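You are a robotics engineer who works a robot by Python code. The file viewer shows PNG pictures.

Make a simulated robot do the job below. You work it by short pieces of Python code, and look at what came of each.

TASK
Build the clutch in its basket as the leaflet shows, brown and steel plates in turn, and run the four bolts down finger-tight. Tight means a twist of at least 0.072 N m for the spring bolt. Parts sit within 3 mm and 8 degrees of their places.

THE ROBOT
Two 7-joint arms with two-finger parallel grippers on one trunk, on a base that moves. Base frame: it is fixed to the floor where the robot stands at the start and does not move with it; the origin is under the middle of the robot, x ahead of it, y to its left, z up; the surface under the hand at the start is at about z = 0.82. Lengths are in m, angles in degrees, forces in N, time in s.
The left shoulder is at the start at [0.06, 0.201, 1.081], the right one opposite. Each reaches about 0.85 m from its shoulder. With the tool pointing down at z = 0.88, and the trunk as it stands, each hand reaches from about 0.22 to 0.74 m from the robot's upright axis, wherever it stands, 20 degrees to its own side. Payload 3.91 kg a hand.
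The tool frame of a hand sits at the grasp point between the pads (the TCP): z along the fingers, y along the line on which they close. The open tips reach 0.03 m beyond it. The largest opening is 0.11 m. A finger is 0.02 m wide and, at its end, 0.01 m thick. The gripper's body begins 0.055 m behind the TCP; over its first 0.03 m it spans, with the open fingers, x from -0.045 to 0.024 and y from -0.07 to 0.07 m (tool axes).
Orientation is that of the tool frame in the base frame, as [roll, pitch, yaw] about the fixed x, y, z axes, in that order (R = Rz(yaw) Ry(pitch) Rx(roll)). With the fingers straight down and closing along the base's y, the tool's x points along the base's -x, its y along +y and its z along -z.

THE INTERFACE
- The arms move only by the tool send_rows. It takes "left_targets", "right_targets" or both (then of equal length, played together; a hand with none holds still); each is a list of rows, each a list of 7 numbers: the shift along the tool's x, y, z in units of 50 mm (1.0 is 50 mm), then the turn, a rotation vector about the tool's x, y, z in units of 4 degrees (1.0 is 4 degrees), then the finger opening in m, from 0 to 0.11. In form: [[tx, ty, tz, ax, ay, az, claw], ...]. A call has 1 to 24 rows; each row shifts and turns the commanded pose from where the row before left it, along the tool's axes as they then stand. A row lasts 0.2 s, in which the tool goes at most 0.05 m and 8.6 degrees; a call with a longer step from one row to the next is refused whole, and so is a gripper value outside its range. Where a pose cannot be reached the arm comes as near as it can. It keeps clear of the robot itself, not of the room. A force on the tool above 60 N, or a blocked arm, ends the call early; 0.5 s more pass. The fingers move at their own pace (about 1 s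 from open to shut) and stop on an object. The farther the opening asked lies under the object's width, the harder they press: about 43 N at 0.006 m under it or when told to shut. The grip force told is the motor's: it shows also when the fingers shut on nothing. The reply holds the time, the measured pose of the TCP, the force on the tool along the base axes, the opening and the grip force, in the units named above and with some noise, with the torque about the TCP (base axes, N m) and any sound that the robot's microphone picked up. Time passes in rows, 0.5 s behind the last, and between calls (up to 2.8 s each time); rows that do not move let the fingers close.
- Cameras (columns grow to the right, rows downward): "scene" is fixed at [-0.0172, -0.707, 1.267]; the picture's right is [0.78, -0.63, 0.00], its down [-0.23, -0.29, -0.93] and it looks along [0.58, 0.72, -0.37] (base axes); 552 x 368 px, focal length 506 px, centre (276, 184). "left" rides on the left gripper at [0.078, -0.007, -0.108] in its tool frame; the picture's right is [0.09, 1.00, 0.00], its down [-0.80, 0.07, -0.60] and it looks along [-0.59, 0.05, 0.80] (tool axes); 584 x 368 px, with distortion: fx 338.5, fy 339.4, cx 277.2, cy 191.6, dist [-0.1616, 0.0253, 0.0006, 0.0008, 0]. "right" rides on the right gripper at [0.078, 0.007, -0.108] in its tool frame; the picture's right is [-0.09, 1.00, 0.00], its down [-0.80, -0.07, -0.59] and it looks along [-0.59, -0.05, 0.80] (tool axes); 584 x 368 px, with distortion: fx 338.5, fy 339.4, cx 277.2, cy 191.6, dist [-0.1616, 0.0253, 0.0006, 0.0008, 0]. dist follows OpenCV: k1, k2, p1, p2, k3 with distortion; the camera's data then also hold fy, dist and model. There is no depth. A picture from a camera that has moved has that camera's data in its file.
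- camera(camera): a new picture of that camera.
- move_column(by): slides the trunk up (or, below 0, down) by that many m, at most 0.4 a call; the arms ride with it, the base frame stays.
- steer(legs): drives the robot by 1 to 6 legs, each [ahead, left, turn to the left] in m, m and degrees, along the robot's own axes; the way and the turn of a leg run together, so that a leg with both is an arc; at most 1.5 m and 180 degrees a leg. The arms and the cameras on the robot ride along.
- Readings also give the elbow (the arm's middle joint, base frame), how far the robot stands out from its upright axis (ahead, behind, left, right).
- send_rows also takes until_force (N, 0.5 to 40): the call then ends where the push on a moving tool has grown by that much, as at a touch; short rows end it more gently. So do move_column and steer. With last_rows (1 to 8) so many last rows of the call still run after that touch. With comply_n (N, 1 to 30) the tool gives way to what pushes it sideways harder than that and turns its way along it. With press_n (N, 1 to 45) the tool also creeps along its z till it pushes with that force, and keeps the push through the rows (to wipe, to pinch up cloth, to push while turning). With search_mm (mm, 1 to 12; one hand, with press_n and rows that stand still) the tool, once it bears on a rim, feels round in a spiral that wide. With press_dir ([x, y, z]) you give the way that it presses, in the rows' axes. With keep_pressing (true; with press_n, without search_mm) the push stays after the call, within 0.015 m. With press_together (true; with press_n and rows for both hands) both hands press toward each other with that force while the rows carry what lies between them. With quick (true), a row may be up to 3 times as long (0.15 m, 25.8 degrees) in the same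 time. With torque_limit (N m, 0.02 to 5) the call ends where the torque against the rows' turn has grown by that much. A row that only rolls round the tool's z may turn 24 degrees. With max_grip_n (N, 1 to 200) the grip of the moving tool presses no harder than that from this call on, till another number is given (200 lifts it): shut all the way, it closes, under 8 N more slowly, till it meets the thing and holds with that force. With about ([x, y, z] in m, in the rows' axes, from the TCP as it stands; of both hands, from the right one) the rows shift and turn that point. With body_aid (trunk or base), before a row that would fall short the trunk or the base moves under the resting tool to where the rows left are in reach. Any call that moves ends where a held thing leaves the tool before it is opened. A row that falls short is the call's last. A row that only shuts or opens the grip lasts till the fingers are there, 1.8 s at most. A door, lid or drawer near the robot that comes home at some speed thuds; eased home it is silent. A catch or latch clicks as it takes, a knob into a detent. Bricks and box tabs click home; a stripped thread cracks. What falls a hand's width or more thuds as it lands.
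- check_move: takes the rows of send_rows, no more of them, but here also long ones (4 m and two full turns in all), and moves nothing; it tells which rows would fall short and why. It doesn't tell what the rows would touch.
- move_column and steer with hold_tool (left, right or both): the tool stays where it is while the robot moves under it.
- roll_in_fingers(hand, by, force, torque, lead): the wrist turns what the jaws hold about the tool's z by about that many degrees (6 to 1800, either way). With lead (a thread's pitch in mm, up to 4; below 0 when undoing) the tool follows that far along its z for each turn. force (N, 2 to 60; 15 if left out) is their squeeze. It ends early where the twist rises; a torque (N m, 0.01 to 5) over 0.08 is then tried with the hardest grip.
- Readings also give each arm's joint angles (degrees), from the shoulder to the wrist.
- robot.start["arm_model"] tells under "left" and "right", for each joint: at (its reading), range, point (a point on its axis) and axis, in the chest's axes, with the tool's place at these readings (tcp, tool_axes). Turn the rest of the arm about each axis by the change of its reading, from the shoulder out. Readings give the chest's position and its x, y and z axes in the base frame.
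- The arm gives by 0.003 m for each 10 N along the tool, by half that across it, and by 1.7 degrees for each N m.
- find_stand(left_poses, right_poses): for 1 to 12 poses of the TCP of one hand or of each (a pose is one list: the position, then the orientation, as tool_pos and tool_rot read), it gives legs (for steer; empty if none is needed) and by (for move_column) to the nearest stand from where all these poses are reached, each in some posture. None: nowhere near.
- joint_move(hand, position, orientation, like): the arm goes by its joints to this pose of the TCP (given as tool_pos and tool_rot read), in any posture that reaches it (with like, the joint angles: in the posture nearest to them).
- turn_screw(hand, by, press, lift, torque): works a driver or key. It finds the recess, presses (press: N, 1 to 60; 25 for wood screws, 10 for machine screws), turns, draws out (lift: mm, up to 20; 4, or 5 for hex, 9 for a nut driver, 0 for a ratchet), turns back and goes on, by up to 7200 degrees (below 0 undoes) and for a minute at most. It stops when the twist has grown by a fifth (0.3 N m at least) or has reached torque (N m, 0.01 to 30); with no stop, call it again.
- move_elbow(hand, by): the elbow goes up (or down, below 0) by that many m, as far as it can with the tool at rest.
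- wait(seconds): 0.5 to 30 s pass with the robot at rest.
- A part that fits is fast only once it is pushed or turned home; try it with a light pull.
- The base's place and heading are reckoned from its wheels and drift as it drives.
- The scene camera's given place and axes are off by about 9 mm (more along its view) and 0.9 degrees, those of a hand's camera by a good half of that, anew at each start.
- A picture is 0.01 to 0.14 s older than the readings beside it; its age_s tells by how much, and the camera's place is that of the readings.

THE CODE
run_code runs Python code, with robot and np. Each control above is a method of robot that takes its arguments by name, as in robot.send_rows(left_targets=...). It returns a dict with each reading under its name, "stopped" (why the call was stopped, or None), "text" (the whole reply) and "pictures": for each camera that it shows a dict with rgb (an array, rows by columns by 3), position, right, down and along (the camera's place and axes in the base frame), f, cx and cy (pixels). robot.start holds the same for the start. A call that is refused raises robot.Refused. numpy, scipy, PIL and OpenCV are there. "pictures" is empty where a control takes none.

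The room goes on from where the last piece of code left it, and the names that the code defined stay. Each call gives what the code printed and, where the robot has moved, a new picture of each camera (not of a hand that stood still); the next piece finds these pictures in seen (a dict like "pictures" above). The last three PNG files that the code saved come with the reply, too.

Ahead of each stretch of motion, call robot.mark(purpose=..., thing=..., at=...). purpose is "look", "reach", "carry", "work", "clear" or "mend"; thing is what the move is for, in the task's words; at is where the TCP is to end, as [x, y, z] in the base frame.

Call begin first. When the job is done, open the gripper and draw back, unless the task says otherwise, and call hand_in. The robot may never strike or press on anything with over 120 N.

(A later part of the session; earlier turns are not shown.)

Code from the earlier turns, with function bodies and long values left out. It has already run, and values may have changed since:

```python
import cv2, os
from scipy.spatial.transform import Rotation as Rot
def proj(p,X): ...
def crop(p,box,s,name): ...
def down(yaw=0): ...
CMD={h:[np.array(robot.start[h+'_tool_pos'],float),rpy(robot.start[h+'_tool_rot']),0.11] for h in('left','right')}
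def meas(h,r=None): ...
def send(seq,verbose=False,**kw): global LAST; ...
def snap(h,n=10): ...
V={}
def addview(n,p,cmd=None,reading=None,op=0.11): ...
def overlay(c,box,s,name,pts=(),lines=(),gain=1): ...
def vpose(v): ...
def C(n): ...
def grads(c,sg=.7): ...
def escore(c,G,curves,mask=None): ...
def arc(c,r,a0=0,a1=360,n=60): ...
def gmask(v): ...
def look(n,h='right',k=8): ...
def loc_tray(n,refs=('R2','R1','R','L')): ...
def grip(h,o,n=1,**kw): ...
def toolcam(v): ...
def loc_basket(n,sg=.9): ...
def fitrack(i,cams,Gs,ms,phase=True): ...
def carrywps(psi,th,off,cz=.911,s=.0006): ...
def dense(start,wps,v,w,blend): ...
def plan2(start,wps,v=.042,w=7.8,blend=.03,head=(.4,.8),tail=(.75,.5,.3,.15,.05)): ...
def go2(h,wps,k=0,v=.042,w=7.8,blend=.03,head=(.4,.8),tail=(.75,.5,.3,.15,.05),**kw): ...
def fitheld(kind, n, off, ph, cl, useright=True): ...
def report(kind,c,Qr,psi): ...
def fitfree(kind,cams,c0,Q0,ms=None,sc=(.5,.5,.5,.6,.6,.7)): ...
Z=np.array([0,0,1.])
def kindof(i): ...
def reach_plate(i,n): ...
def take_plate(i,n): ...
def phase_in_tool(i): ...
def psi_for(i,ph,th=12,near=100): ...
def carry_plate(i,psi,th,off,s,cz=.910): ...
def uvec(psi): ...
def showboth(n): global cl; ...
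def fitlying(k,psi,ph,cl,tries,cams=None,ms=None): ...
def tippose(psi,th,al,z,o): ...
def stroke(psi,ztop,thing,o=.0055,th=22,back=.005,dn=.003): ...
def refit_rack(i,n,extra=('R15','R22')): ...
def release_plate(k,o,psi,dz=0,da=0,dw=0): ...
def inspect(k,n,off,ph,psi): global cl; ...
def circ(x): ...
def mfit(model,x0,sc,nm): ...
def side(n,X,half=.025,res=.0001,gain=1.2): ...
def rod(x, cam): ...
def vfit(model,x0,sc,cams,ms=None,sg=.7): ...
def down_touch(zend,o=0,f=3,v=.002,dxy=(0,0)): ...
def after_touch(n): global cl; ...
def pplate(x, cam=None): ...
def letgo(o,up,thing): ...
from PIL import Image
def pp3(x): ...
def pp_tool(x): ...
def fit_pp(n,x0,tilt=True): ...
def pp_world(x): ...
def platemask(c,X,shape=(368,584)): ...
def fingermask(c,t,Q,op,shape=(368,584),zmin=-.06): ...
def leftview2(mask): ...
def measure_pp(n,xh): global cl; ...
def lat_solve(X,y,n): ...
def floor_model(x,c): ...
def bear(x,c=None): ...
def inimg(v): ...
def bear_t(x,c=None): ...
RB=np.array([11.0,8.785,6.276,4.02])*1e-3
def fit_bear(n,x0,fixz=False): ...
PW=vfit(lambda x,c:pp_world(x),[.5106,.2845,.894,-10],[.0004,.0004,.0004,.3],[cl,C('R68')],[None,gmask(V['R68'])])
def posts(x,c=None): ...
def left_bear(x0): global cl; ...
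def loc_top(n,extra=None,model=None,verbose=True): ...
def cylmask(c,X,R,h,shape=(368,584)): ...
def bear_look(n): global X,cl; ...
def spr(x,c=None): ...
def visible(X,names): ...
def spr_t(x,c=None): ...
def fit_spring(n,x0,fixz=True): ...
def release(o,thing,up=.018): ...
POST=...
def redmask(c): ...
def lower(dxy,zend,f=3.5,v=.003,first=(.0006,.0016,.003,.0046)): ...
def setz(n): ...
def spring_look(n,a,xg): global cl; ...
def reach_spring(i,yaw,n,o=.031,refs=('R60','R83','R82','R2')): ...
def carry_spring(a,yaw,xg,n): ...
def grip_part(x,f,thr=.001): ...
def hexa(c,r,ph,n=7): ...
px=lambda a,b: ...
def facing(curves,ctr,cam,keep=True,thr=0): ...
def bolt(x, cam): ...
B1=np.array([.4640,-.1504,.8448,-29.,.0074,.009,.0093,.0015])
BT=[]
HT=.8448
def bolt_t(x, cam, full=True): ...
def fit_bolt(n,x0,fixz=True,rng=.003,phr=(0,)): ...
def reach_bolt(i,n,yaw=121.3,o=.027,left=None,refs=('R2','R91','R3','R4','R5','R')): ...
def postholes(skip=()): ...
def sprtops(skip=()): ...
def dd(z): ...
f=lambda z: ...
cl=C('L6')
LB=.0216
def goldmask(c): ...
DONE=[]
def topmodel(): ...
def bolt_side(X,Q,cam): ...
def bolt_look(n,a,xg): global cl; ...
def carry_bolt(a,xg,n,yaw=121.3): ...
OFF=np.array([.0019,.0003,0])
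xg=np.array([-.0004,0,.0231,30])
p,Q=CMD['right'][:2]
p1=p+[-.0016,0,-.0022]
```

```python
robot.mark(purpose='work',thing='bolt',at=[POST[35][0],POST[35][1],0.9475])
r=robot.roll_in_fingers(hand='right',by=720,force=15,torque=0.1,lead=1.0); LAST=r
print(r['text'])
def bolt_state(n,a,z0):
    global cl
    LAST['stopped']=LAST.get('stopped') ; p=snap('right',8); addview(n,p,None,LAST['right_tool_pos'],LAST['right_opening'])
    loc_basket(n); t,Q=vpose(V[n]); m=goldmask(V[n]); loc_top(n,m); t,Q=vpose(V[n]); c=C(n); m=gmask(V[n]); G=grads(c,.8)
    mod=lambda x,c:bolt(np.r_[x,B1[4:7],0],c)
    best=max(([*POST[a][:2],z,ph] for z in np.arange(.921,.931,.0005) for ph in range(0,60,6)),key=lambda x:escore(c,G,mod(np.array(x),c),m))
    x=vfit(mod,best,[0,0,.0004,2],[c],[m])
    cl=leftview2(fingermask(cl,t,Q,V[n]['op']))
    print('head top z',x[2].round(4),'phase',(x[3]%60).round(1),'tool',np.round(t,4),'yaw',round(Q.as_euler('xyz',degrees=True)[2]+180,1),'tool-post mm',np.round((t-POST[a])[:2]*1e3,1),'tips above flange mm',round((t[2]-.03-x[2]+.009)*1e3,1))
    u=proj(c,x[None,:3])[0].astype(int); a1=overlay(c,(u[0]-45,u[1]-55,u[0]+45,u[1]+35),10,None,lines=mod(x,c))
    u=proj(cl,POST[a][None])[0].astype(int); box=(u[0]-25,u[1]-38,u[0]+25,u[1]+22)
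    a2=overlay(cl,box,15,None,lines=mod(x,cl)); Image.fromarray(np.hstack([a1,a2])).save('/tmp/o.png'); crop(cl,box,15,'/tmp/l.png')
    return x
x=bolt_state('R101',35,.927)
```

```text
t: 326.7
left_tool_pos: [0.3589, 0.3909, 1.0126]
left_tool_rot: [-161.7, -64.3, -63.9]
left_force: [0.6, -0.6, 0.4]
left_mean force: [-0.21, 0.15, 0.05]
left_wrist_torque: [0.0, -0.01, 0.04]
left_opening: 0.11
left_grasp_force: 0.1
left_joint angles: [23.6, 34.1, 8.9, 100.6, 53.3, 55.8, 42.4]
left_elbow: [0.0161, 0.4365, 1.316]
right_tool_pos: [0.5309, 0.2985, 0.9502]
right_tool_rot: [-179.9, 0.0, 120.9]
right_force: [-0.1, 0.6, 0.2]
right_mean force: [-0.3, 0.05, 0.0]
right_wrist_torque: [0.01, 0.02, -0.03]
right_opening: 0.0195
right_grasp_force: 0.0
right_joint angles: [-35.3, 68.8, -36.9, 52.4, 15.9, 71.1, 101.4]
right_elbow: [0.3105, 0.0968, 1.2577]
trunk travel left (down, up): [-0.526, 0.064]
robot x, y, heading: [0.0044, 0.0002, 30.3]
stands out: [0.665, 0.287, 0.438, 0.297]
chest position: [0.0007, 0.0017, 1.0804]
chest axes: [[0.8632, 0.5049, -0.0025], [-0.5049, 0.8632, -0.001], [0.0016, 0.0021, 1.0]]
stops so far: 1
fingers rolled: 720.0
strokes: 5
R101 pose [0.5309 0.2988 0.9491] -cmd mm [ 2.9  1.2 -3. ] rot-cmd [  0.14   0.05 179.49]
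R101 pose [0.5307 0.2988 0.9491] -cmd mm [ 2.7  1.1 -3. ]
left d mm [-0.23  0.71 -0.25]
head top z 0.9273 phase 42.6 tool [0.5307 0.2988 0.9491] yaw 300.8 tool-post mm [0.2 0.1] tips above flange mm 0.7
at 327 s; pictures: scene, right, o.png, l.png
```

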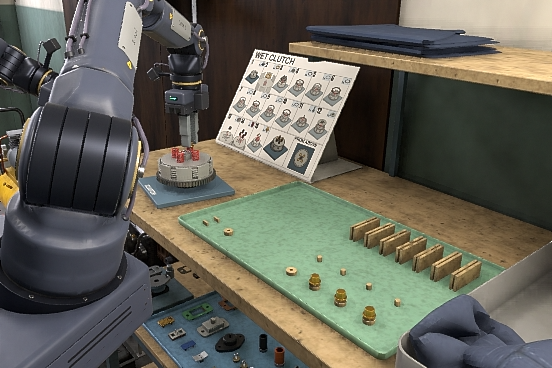

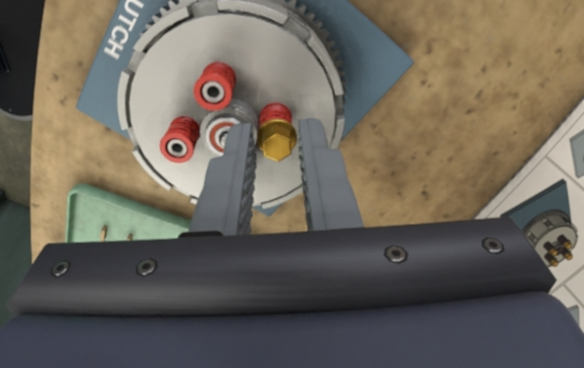

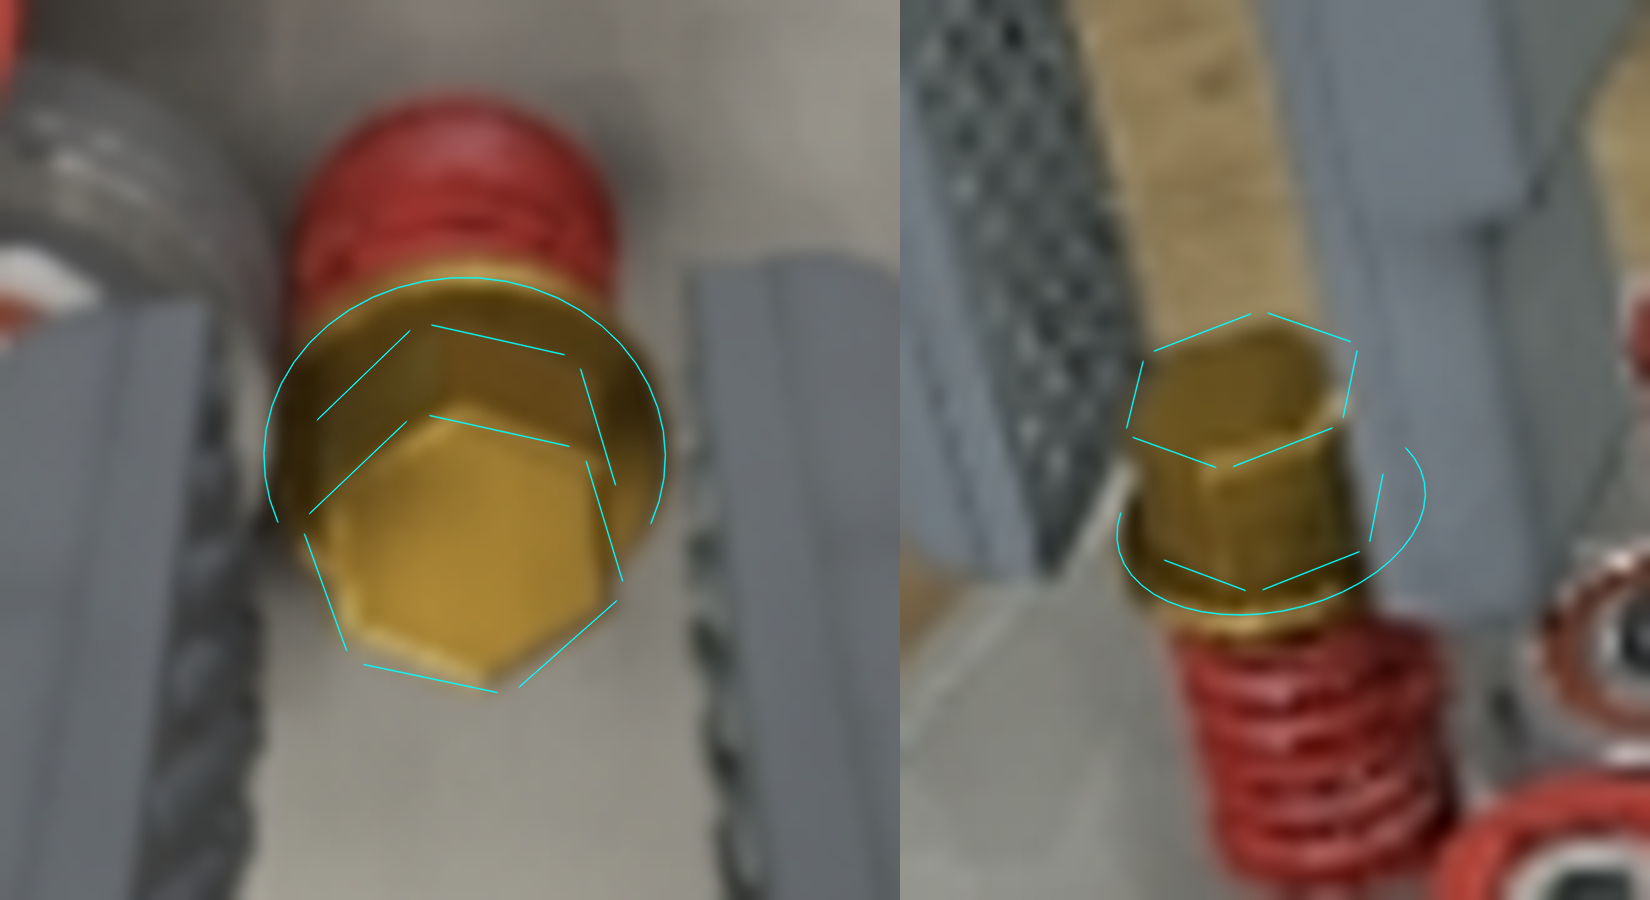

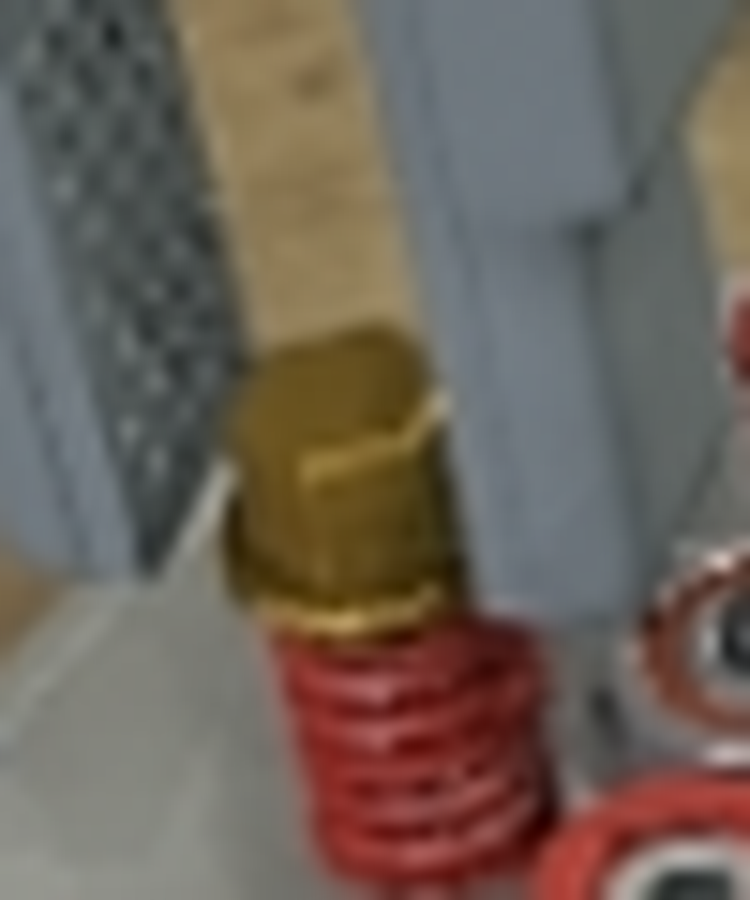

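```python
r=robot.roll_in_fingers(hand='right',by=1800,force=15,torque=0.11,lead=0.9); LAST=r
print('\n'.join(l for l in r['text'].split('\n') if not l.startswith(('left','chest','trunk','stands','robot x')))); print(r['stopped'])
x=bolt_state('R102',35,.924)
```

```text
t: 379.5
right_tool_pos: [0.5315, 0.2987, 0.9487]
right_tool_rot: [-179.4, -0.3, 166.8]
right_force: [0.1, 0.0, -0.2]
right_mean force: [0.05, 0.66, -0.33]
right_wrist_torque: [-0.02, -0.01, -0.03]
right_opening: 0.0195
right_grasp_force: 0.1
right_joint angles: [-28.5, 66.1, -19.5, 51.4, -1.2, 71.1, 63.3]
right_elbow: [0.3418, 0.0729, 1.2615]
stops so far: 1
fingers rolled: 705.0
strokes: 6
stopped: the twist at the wrist rose to the torque asked for
the twist at the wrist rose to the torque asked for
R102 pose [0.5311 0.2989 0.9478] -cmd mm [ 3.1  1.3 -4.3] rot-cmd [  -0.7    -0.53 -134.53]
R102 pose [0.5308 0.2989 0.9478] -cmd mm [ 2.8  1.2 -4.2]
left d mm [-0.18  0.58 -0.28]
head top z 0.9239 phase 27.6 tool [0.5308 0.2989 0.9478] yaw 346.8 tool-post mm [0.3 0.2] tips above flange mm 2.9
at 380 s; pictures: scene, right, o.png, l.png
```

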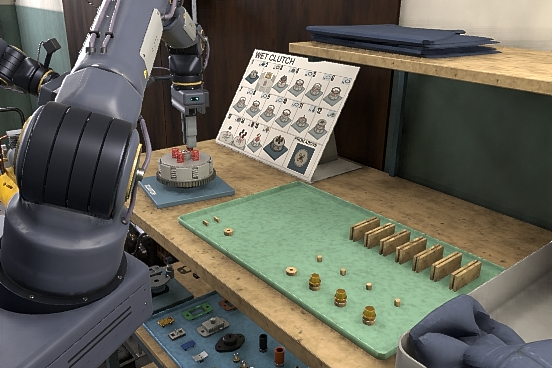

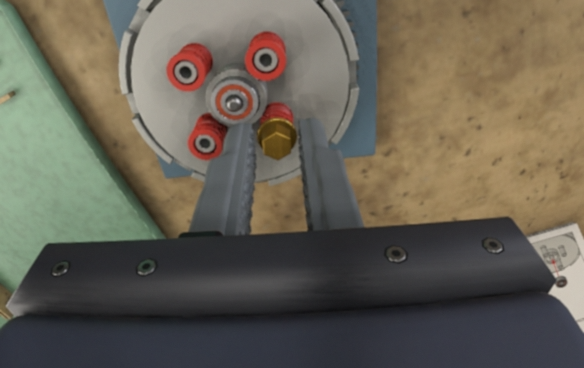

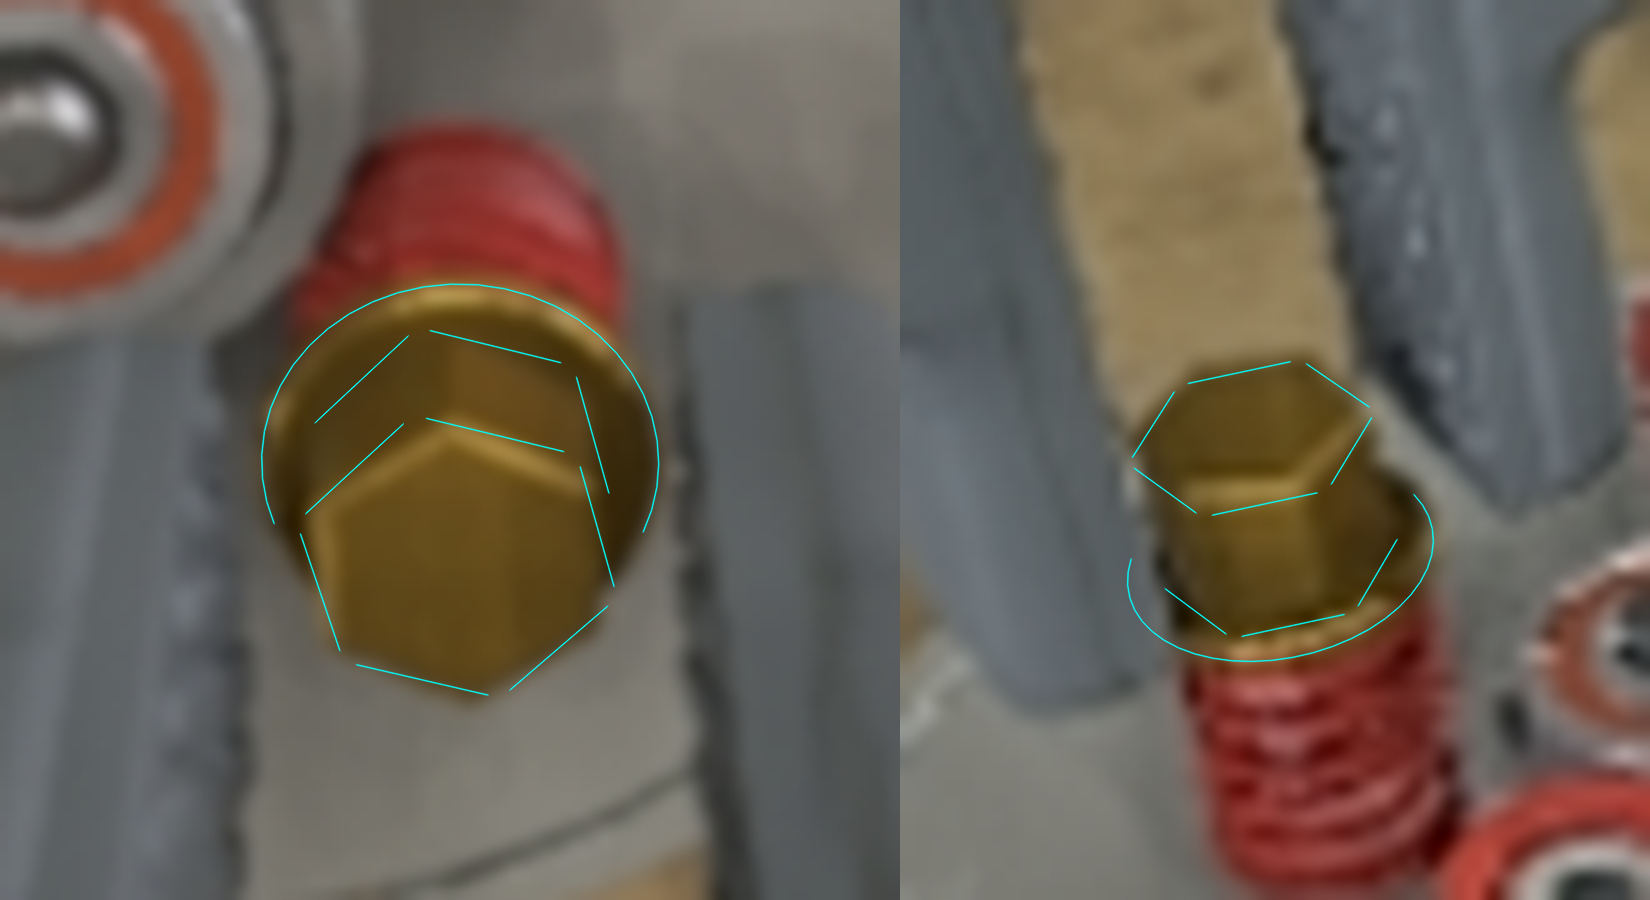

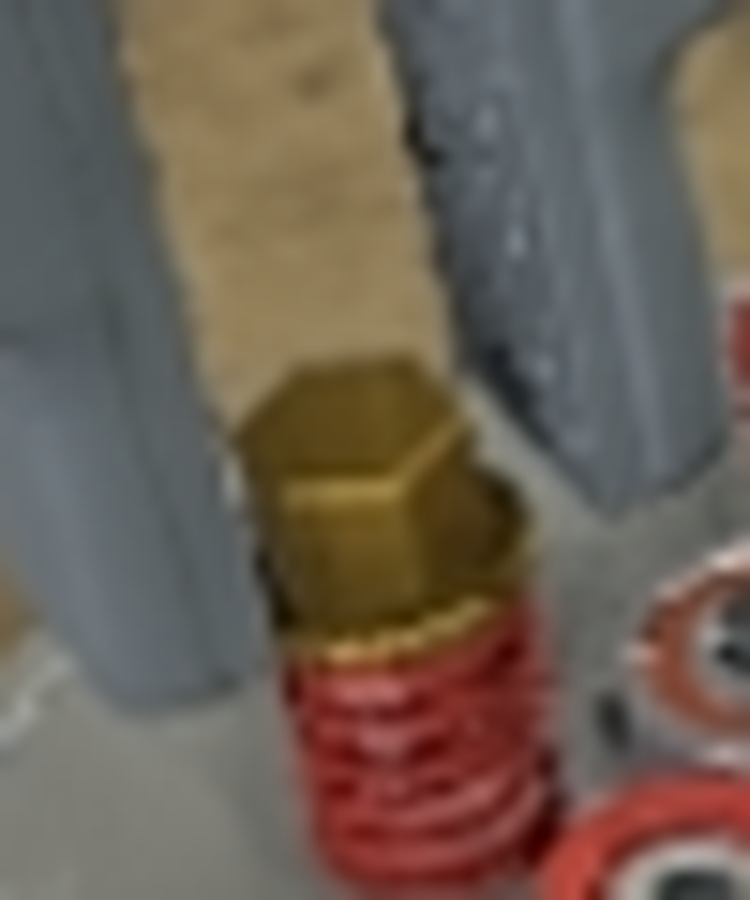

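```python
DONE=[35]
def sync_vision(n):
    global OFF
    t,Q=vpose(V[n]); Qm=meas('right',LAST)[1]
    CMD['right']=[t.copy(),Q*Rot.from_rotvec((Q.inv()*Qm).as_rotvec()*.5),LAST['right_opening']]; OFF=np.zeros(3)
def lift_off(o=.027):
    p,Q,o0=CMD['right']; robot.mark(purpose='clear',thing='bolt',at=list(p+Z*.02))
    return send({'right':[(p+Z*.003,Q,o0),(p+Z*.010,Q,o0),(p+Z*.020,Q,o0)]})
def reach_bolt(i,n,yaw=62,o=.027,refs=('R2','R96','R91','R3','R')):
    p,Q=CMD['right'][:2]; Qs=down(yaw); pg=np.r_[BT[i][:2],HT+.0238]-OFF
    d=pg-p; d[2]=0; d/=np.linalg.norm(d)
    robot.mark(purpose='reach',thing='bolt',at=list(pg))
    wps=[(np.r_[p[:2]+d[:2]*.07,0.974],Q*Rot.from_rotvec((Q.inv()*Qs).as_rotvec()*.14),o),(pg+Z*.058,Qs,o),(pg,Qs,o)]
    r=go2('right',wps,k=0,v=.04,blend=.025,head=(.35,.75),tail=(.7,.45,.3,.2,.1,.04))
    look(n); loc_tray(n,refs=refs); t,Q=vpose(V[n]); return fit_bolt(n,[0,0,t[2]-HT,30],phr=(-10,0,10))
sync_vision('R102')
r=lift_off()
cl=leftview2(fingermask(cl,CMD['right'][0],CMD['right'][1],.0195)); crop(cl,(190,20,310,120),10,'/tmp/l.png')
if not r['stopped']: xs=reach_bolt(1,'R103')
```

```text
right t 380.5 pos [0.5315 0.2994 0.9684] err mm [0.7 0.5 0.6] rot err [0. 0. 0.] F [0.3, 0.5, 0.7] T [-0.01, 0.02, -0.02] open 0.0195 grip 0.1 q [-28.9, 64.9, -19.6, 50.0, -1.3, 73.8, 63.2] stopped None
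["right joints allow a turn about the tool's z of: [120.0, -250.0]", 'stops so far: 1']
left d mm [-0.17  0.61  0.05]
right t 385.4 pos [ 0.4648 -0.2071  0.8689] err mm [-0.7 -1.1  0.3] rot err [-0.  -0.1 -0.2] F [0.9, 0.2, -0.4] T [0.02, 0.02, 0.01] open 0.0264 grip 0.0 q [24.1, 22.1, -19.2, 122.0, -18.9, 24.7, -56.2] stopped None
["right joints allow a turn about the tool's z of: [300.0, -150.0]", 'stops so far: 1']
R103 80 res 0.29 pose [ 0.4651 -0.2073  0.8671] -cmd mm [-0.4 -1.3 -1.5] rot-cmd [-0.02 -0.08 -0.21]
bolt head in tool mm [-1.69 -0.01 22.26] phase 30.7
at 385 s; pictures: scene, right, l.png, o.png
```

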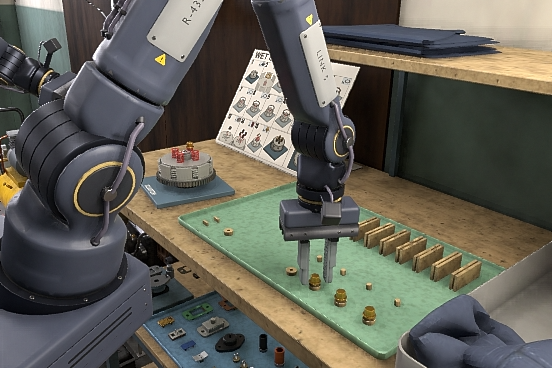

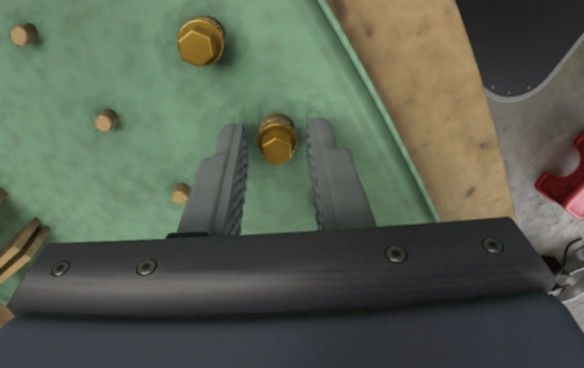

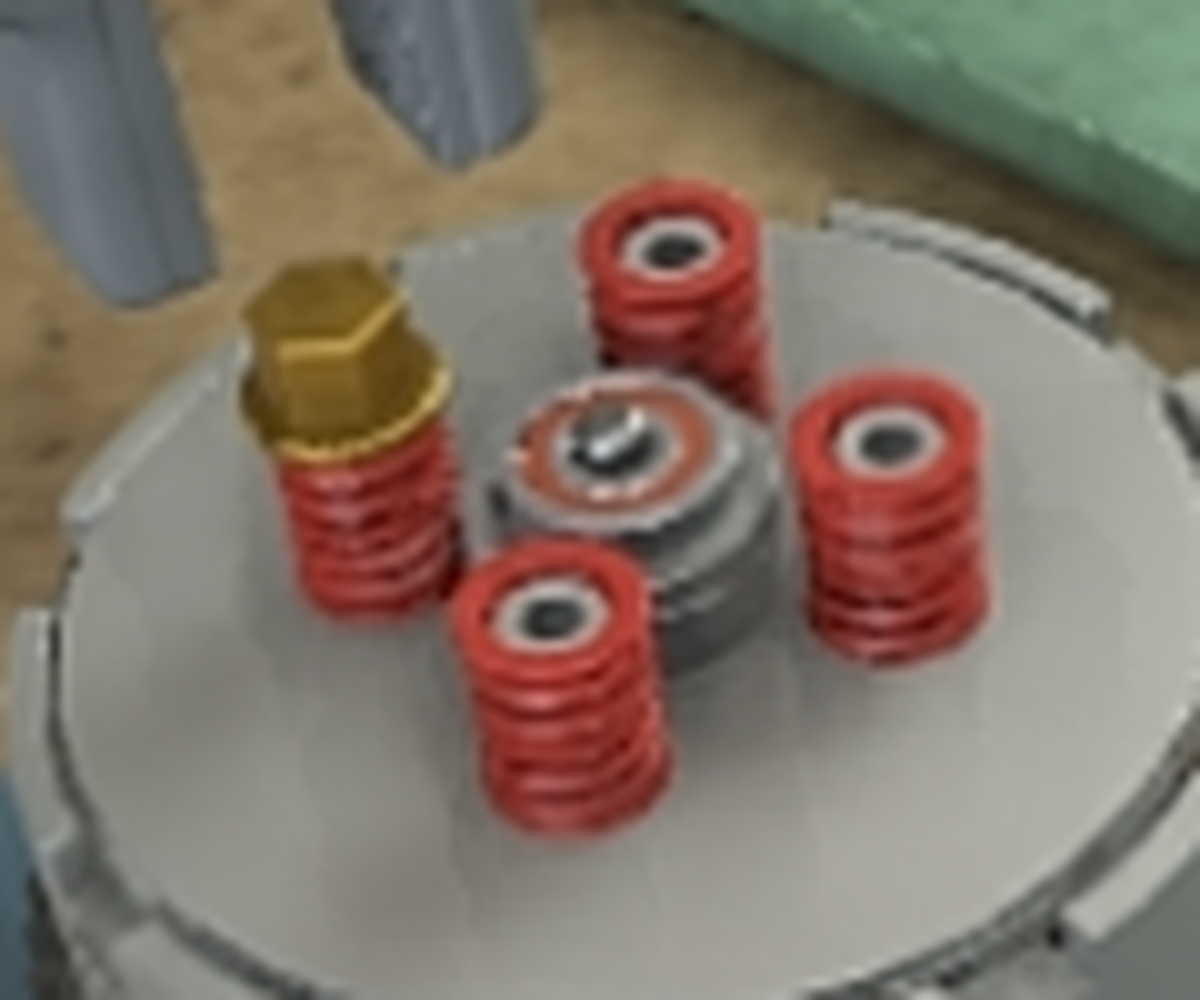

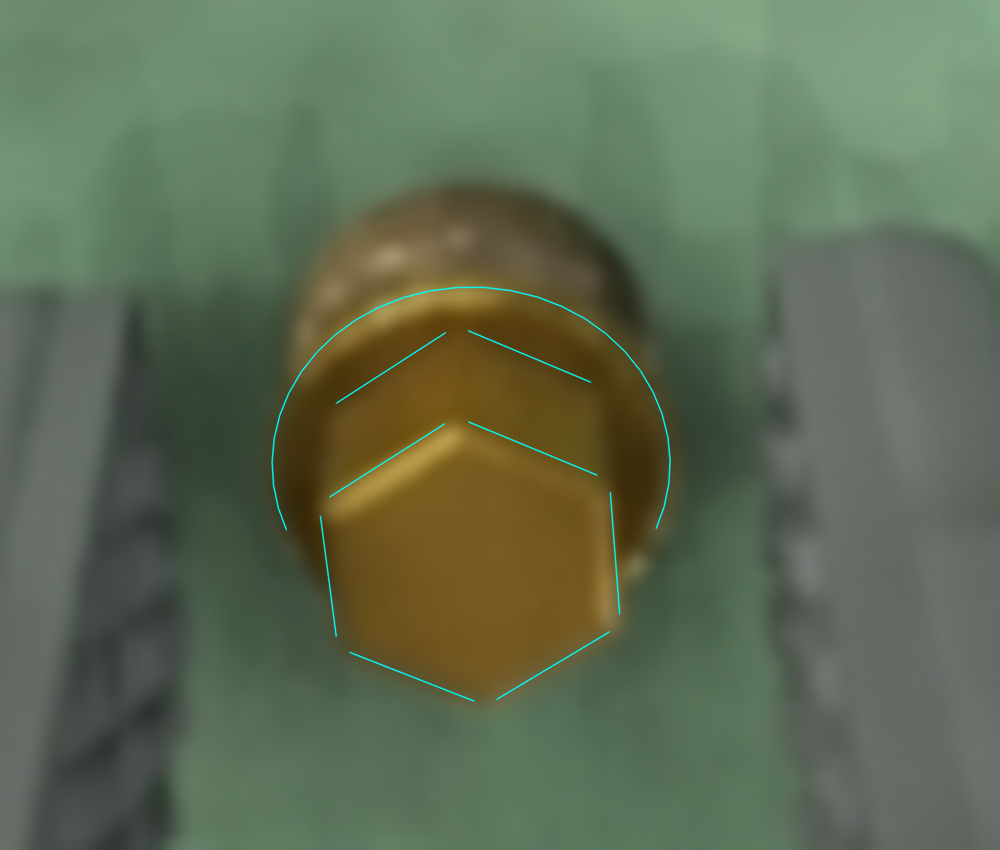

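```python
c=C('R103'); x=vfit(bolt,BT[2],[.0005,.0005,0,2,0,0,0,0],[c]); print('bolt 3',x[:4]); BT[2]=x
def grip_bolt(xs,n,gain=.5):
    p,Q,o=CMD['right']; d=np.array([xs[0]*gain,xs[1]*gain,(xs[2]-.0232)*.7])
    if np.linalg.norm(d)>.0006:
        p1=p+Q.apply(d); r=send({'right':[(p1,Q,o),(p1,Q,0)]},max_grip_n=22)
    else: r=grip('right',0.0,max_grip_n=22)
    look(n); loc_tray(n,refs=('R2','R96','R103','R')); t,Q=vpose(V[n]); z=t[2]-HT
    tc=toolcam(V[n]); G=grads(V[n],.8); m=np.ones((368,584),np.uint8)
    def mod(x): 
        cs_=bolt_t(np.array([x,0,z,30]),tc); return [cu for cu in cs_[:-1] if np.abs(cu[:,1]).mean()<.005]+[cs_[-1][np.abs(cs_[-1][:,1])<.0055]]
    xx=np.arange(-.003,.003,.00005); sc=[escore(tc,G,mod(x)) for x in xx]; x=xx[np.argmax(sc)]
    xg=np.array([x,0,z,30]); print('held at',np.round(xg[:3]*1e3,2)); overlay(tc,(230,95,330,180),10,'/tmp/o.png',lines=bolt_t(xg,tc)); return xg
xg=grip_bolt(xs,'R104')
```

```text
bolt 3 [  0.4676  -0.2606   0.8448 -27.4825]
right t 387.3 pos [ 0.4665 -0.2057  0.8682] err mm [ 0.6 -0.4 -1.1] rot err [ 0.2 -0.1 -0.1] F [1.8, -0.3, 2.1] T [-0.01, 0.02, 0.0] open 0.0115 grip 19.0 q [24.4, 22.0, -18.8, 121.8, -18.6, 25.0, -56.6] stopped None
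["right joints allow a turn about the tool's z of: [300.0, -150.0]", 'stops so far: 1']
R104 104 res 0.22 pose [ 0.4661 -0.2066  0.8677] -cmd mm [ 0.3 -1.3 -1.5] rot-cmd [ 0.22 -0.1  -0.26]
held at [-0.55  0.   22.92]
at 387 s; pictures: scene, right, o.png
```

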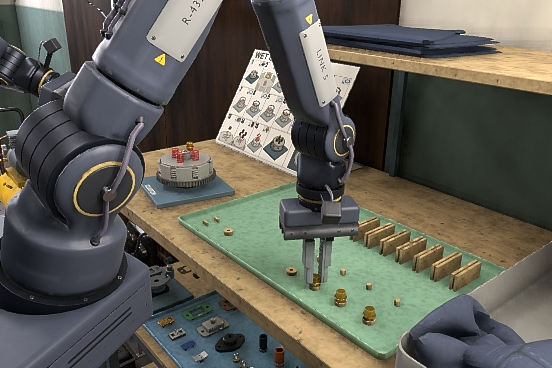

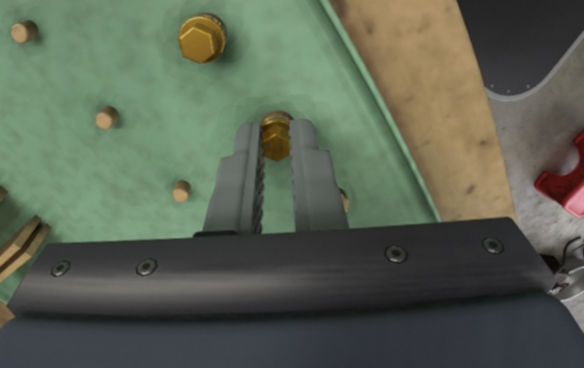

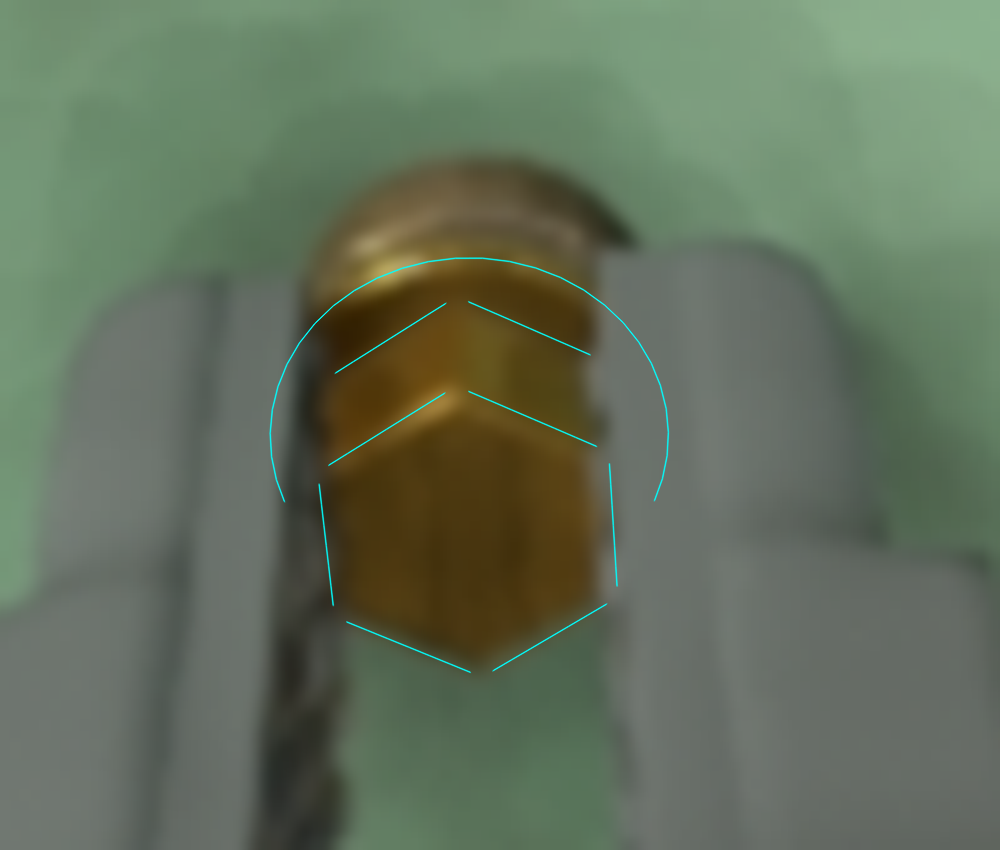

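```python
xg[0]=-.0004; OFF=np.array([.0006,.0001,0])
def trim_hover(e,n,a):
    p,Q=CMD['right'][:2]; t=vpose(V[n[0]])[0]
    p1=p+np.r_[-e[:2]*.65,-(e[2]-.002)]
    send({'right':[(p+(p1-p)*.6,Q,0),(p1,Q,0)]}); return bolt_look(n[1],a,xg)
e=carry_bolt(215,xg,'R105')
if not LAST['stopped'] and np.linalg.norm(e[:2])>.0004 and np.linalg.norm(e[:2])<.004: e=trim_hover(e,('R105','R106'),215)
```

```text
right t 392.8 pos [0.4887 0.2688 0.9616] err mm [-0.6 -0.8  1.1] rot err [-0.1 -0.1 -0.1] F [-0.1, -0.3, 0.1] T [0.03, -0.01, 0.01] open 0.0115 grip 19.0 q [-19.0, 55.3, 6.4, 68.8, -26.1, 66.4, -55.1] stopped None
["right joints allow a turn about the tool's z of: [270.0, -130.0]", 'stops so far: 1']
R105 pose [0.4896 0.2696 0.9608] -cmd mm [0.4 0.  0.3] rot-cmd [ 0.02 -0.04 -0.15]
R105 pose [0.4894 0.2695 0.9607] -cmd mm [ 0.2 -0.1  0.2]
left d mm [-0.18  0.57  0.17]
bolt tip - post mm [-0.4  -0.18  3.65]
right t 393.3 pos [0.4884 0.2706 0.9615] err mm [-1.1  0.9  2.6] rot err [-0.1 -0.1 -0.1] F [0.2, 0.0, -0.2] T [0.0, 0.01, 0.0] open 0.0115 grip 19.3 q [-19.0, 55.5, 6.4, 68.8, -26.1, 66.4, -55.1] stopped None
["right joints allow a turn about the tool's z of: [270.0, -130.0]", 'stops so far: 1']
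R106 pose [0.4895 0.2699 0.9599] -cmd mm [0.  0.1 1.1] rot-cmd [-0.01 -0.1  -0.11]
R106 pose [0.4893 0.2698 0.9598] -cmd mm [-0.2  0.1  0.9]
left d mm [-0.18  0.54  0.2 ]
bolt tip - post mm [-0.44  0.13  2.73]
at 393 s; pictures: scene, right, o.png, l.png
```

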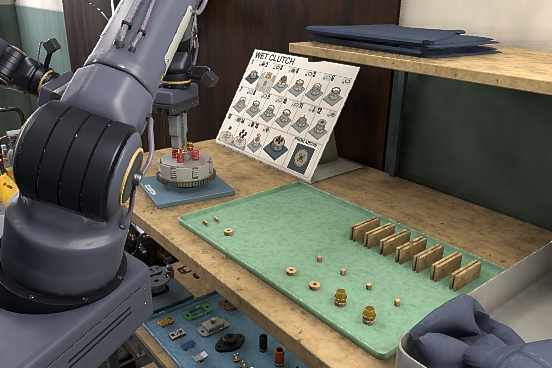

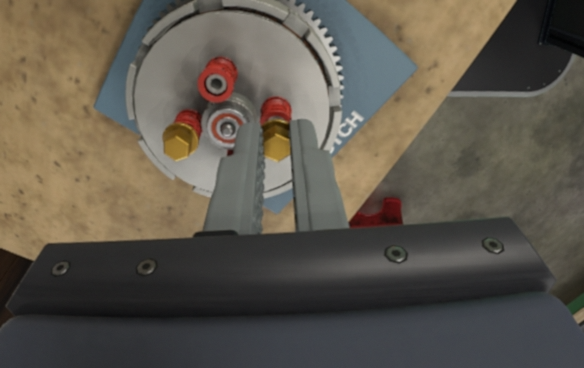

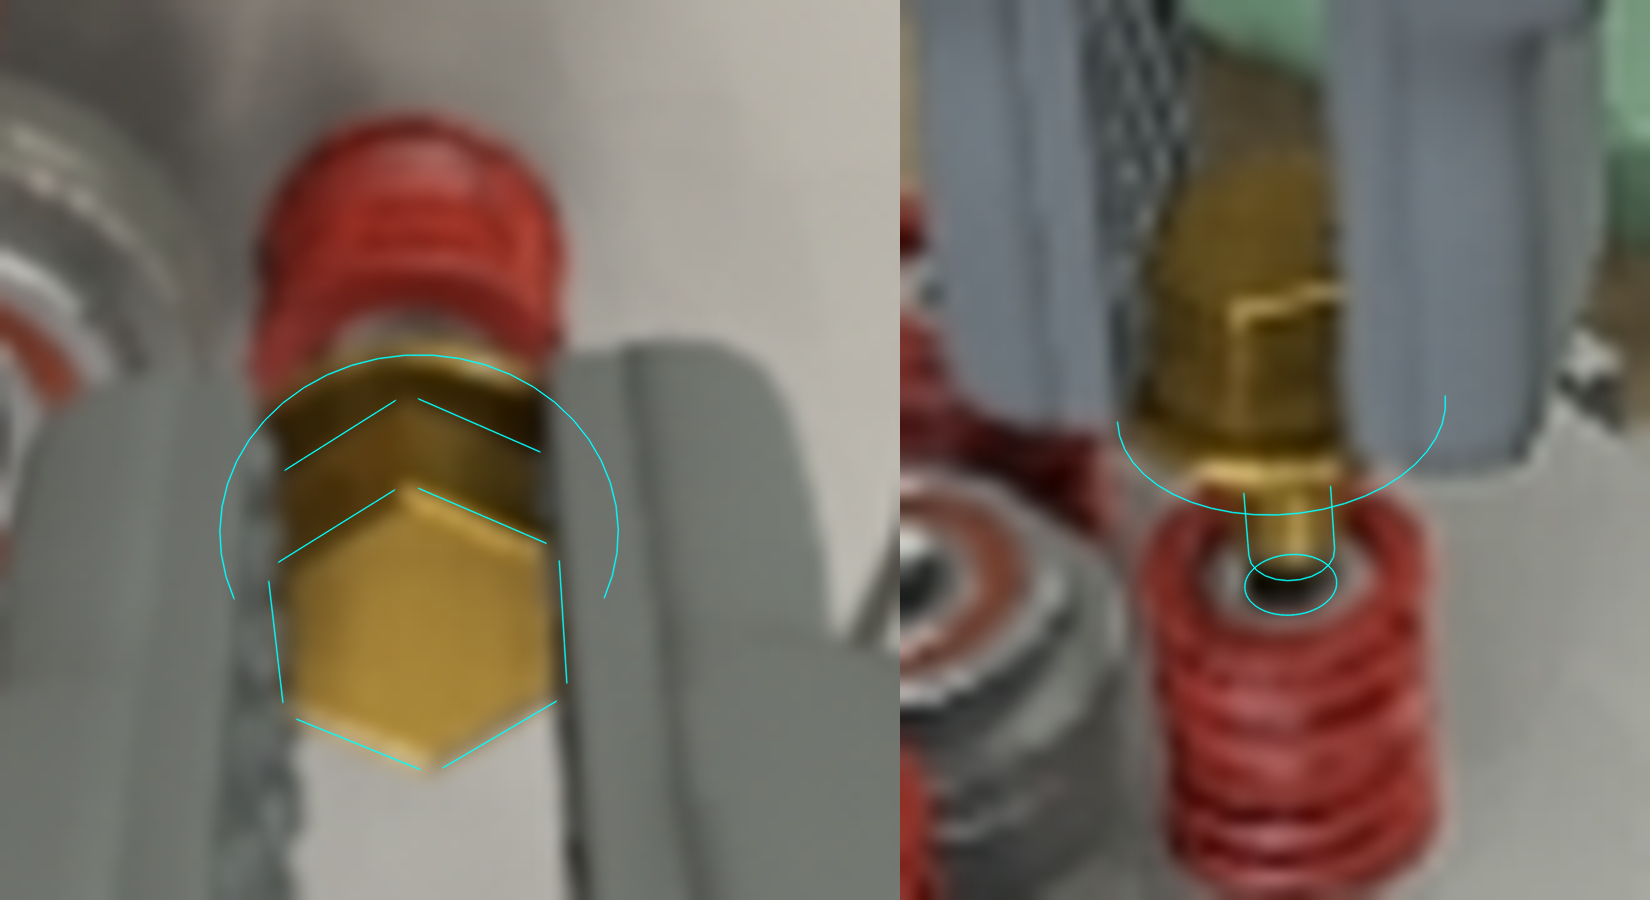

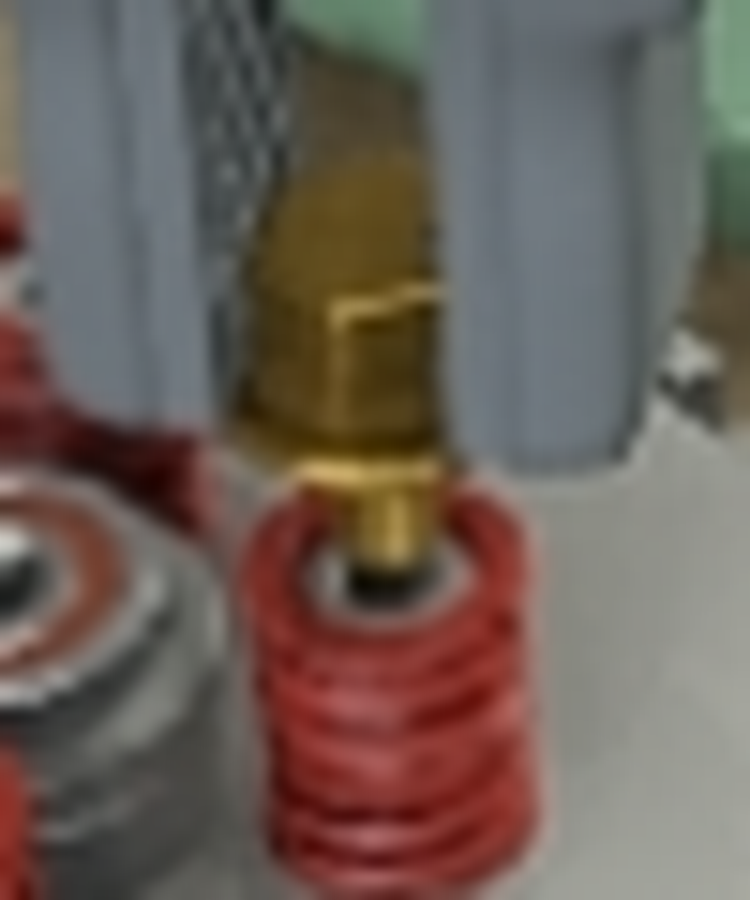

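```python
def run_down(a,n):
    global LAST
    robot.mark(purpose='work',thing='bolt',at=[POST[a][0],POST[a][1],0.948])
    r=robot.roll_in_fingers(hand='right',by=1800,force=15,torque=0.11,lead=0.9); LAST=r
    print('\n'.join(l for l in r['text'].split('\n') if not l.startswith(('left','chest','trunk','stands','robot x'))))
    return bolt_state(n,a,.924)
r=lower(np.array([.00045,0]),0.9465,f=3,v=.0015,first=(.0006,.0018,.003,.0042))
e=bolt_look('R107',215,xg); setz('R107')
if e[2]<-.004: x=run_down(215,'R108')
```

```text
right t 395.7 pos [0.4893 0.2705 0.9525] err mm [-0.7  0.8  6. ] rot err [-0.1  0.1 -0.1] F [-1.1, 1.0, 0.4] T [0.02, 0.1, 0.0] open 0.0115 grip 18.3 q [-18.6, 56.1, 6.3, 69.1, -26.3, 65.4, -55.1] stopped stopped in row 9 (right hand): the force on the tool changed by as much as was asked; the commanded pose now lies on the row's line, as far along as the tool got
["right joints allow a turn about the tool's z of: [270.0, -130.0]", 'stops so far: 1', "stopped in row 9 (right hand): the force on the tool changed by as much as was asked; the commanded pose now lies on the row's line, as far along as the tool got"]
R107 pose [0.4903 0.2691 0.9513] -cmd mm [ 0.3 -0.6  4.8] rot-cmd [ 0.13 -0.05 -0.06]
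R107 pose [0.49   0.2692 0.9515] -cmd mm [ 0.1 -0.5  5. ]
left d mm [-0.18  0.49  0.04]
bolt tip - post mm [ 0.21 -0.37 -5.56]
t: 454.9
right_tool_pos: [0.4894, 0.2703, 0.9491]
right_tool_rot: [-179.8, 0.3, 50.1]
right_force: [-0.5, 0.3, -0.5]
right_mean force: [0.25, -0.67, 0.05]
right_wrist_torque: [0.02, -0.04, 0.0]
right_opening: 0.0198
right_grasp_force: 0.1
right_joint angles: [-44.6, 64.6, -45.1, 69.0, 23.3, 64.7, 167.2]
right_elbow: [0.2641, 0.0964, 1.289]
stops so far: 1
fingers rolled: 1150.0
strokes: 7
R108 pose [0.49   0.2703 0.9489] -cmd mm [ 0.1  0.6 -2.6] rot-cmd [  0.25   0.41 108.93]
R108 pose [0.49   0.2703 0.9488] -cmd mm [ 0.1  0.5 -2.7]
left d mm [-0.22  0.66 -0.03]
head top z 0.9259 phase 31.9 tool [0.49   0.2703 0.9488] yaw 230.2 tool-post mm [0.4 0.2] tips above flange mm 1.9
at 455 s; pictures: scene, right, o.png, l.png
```

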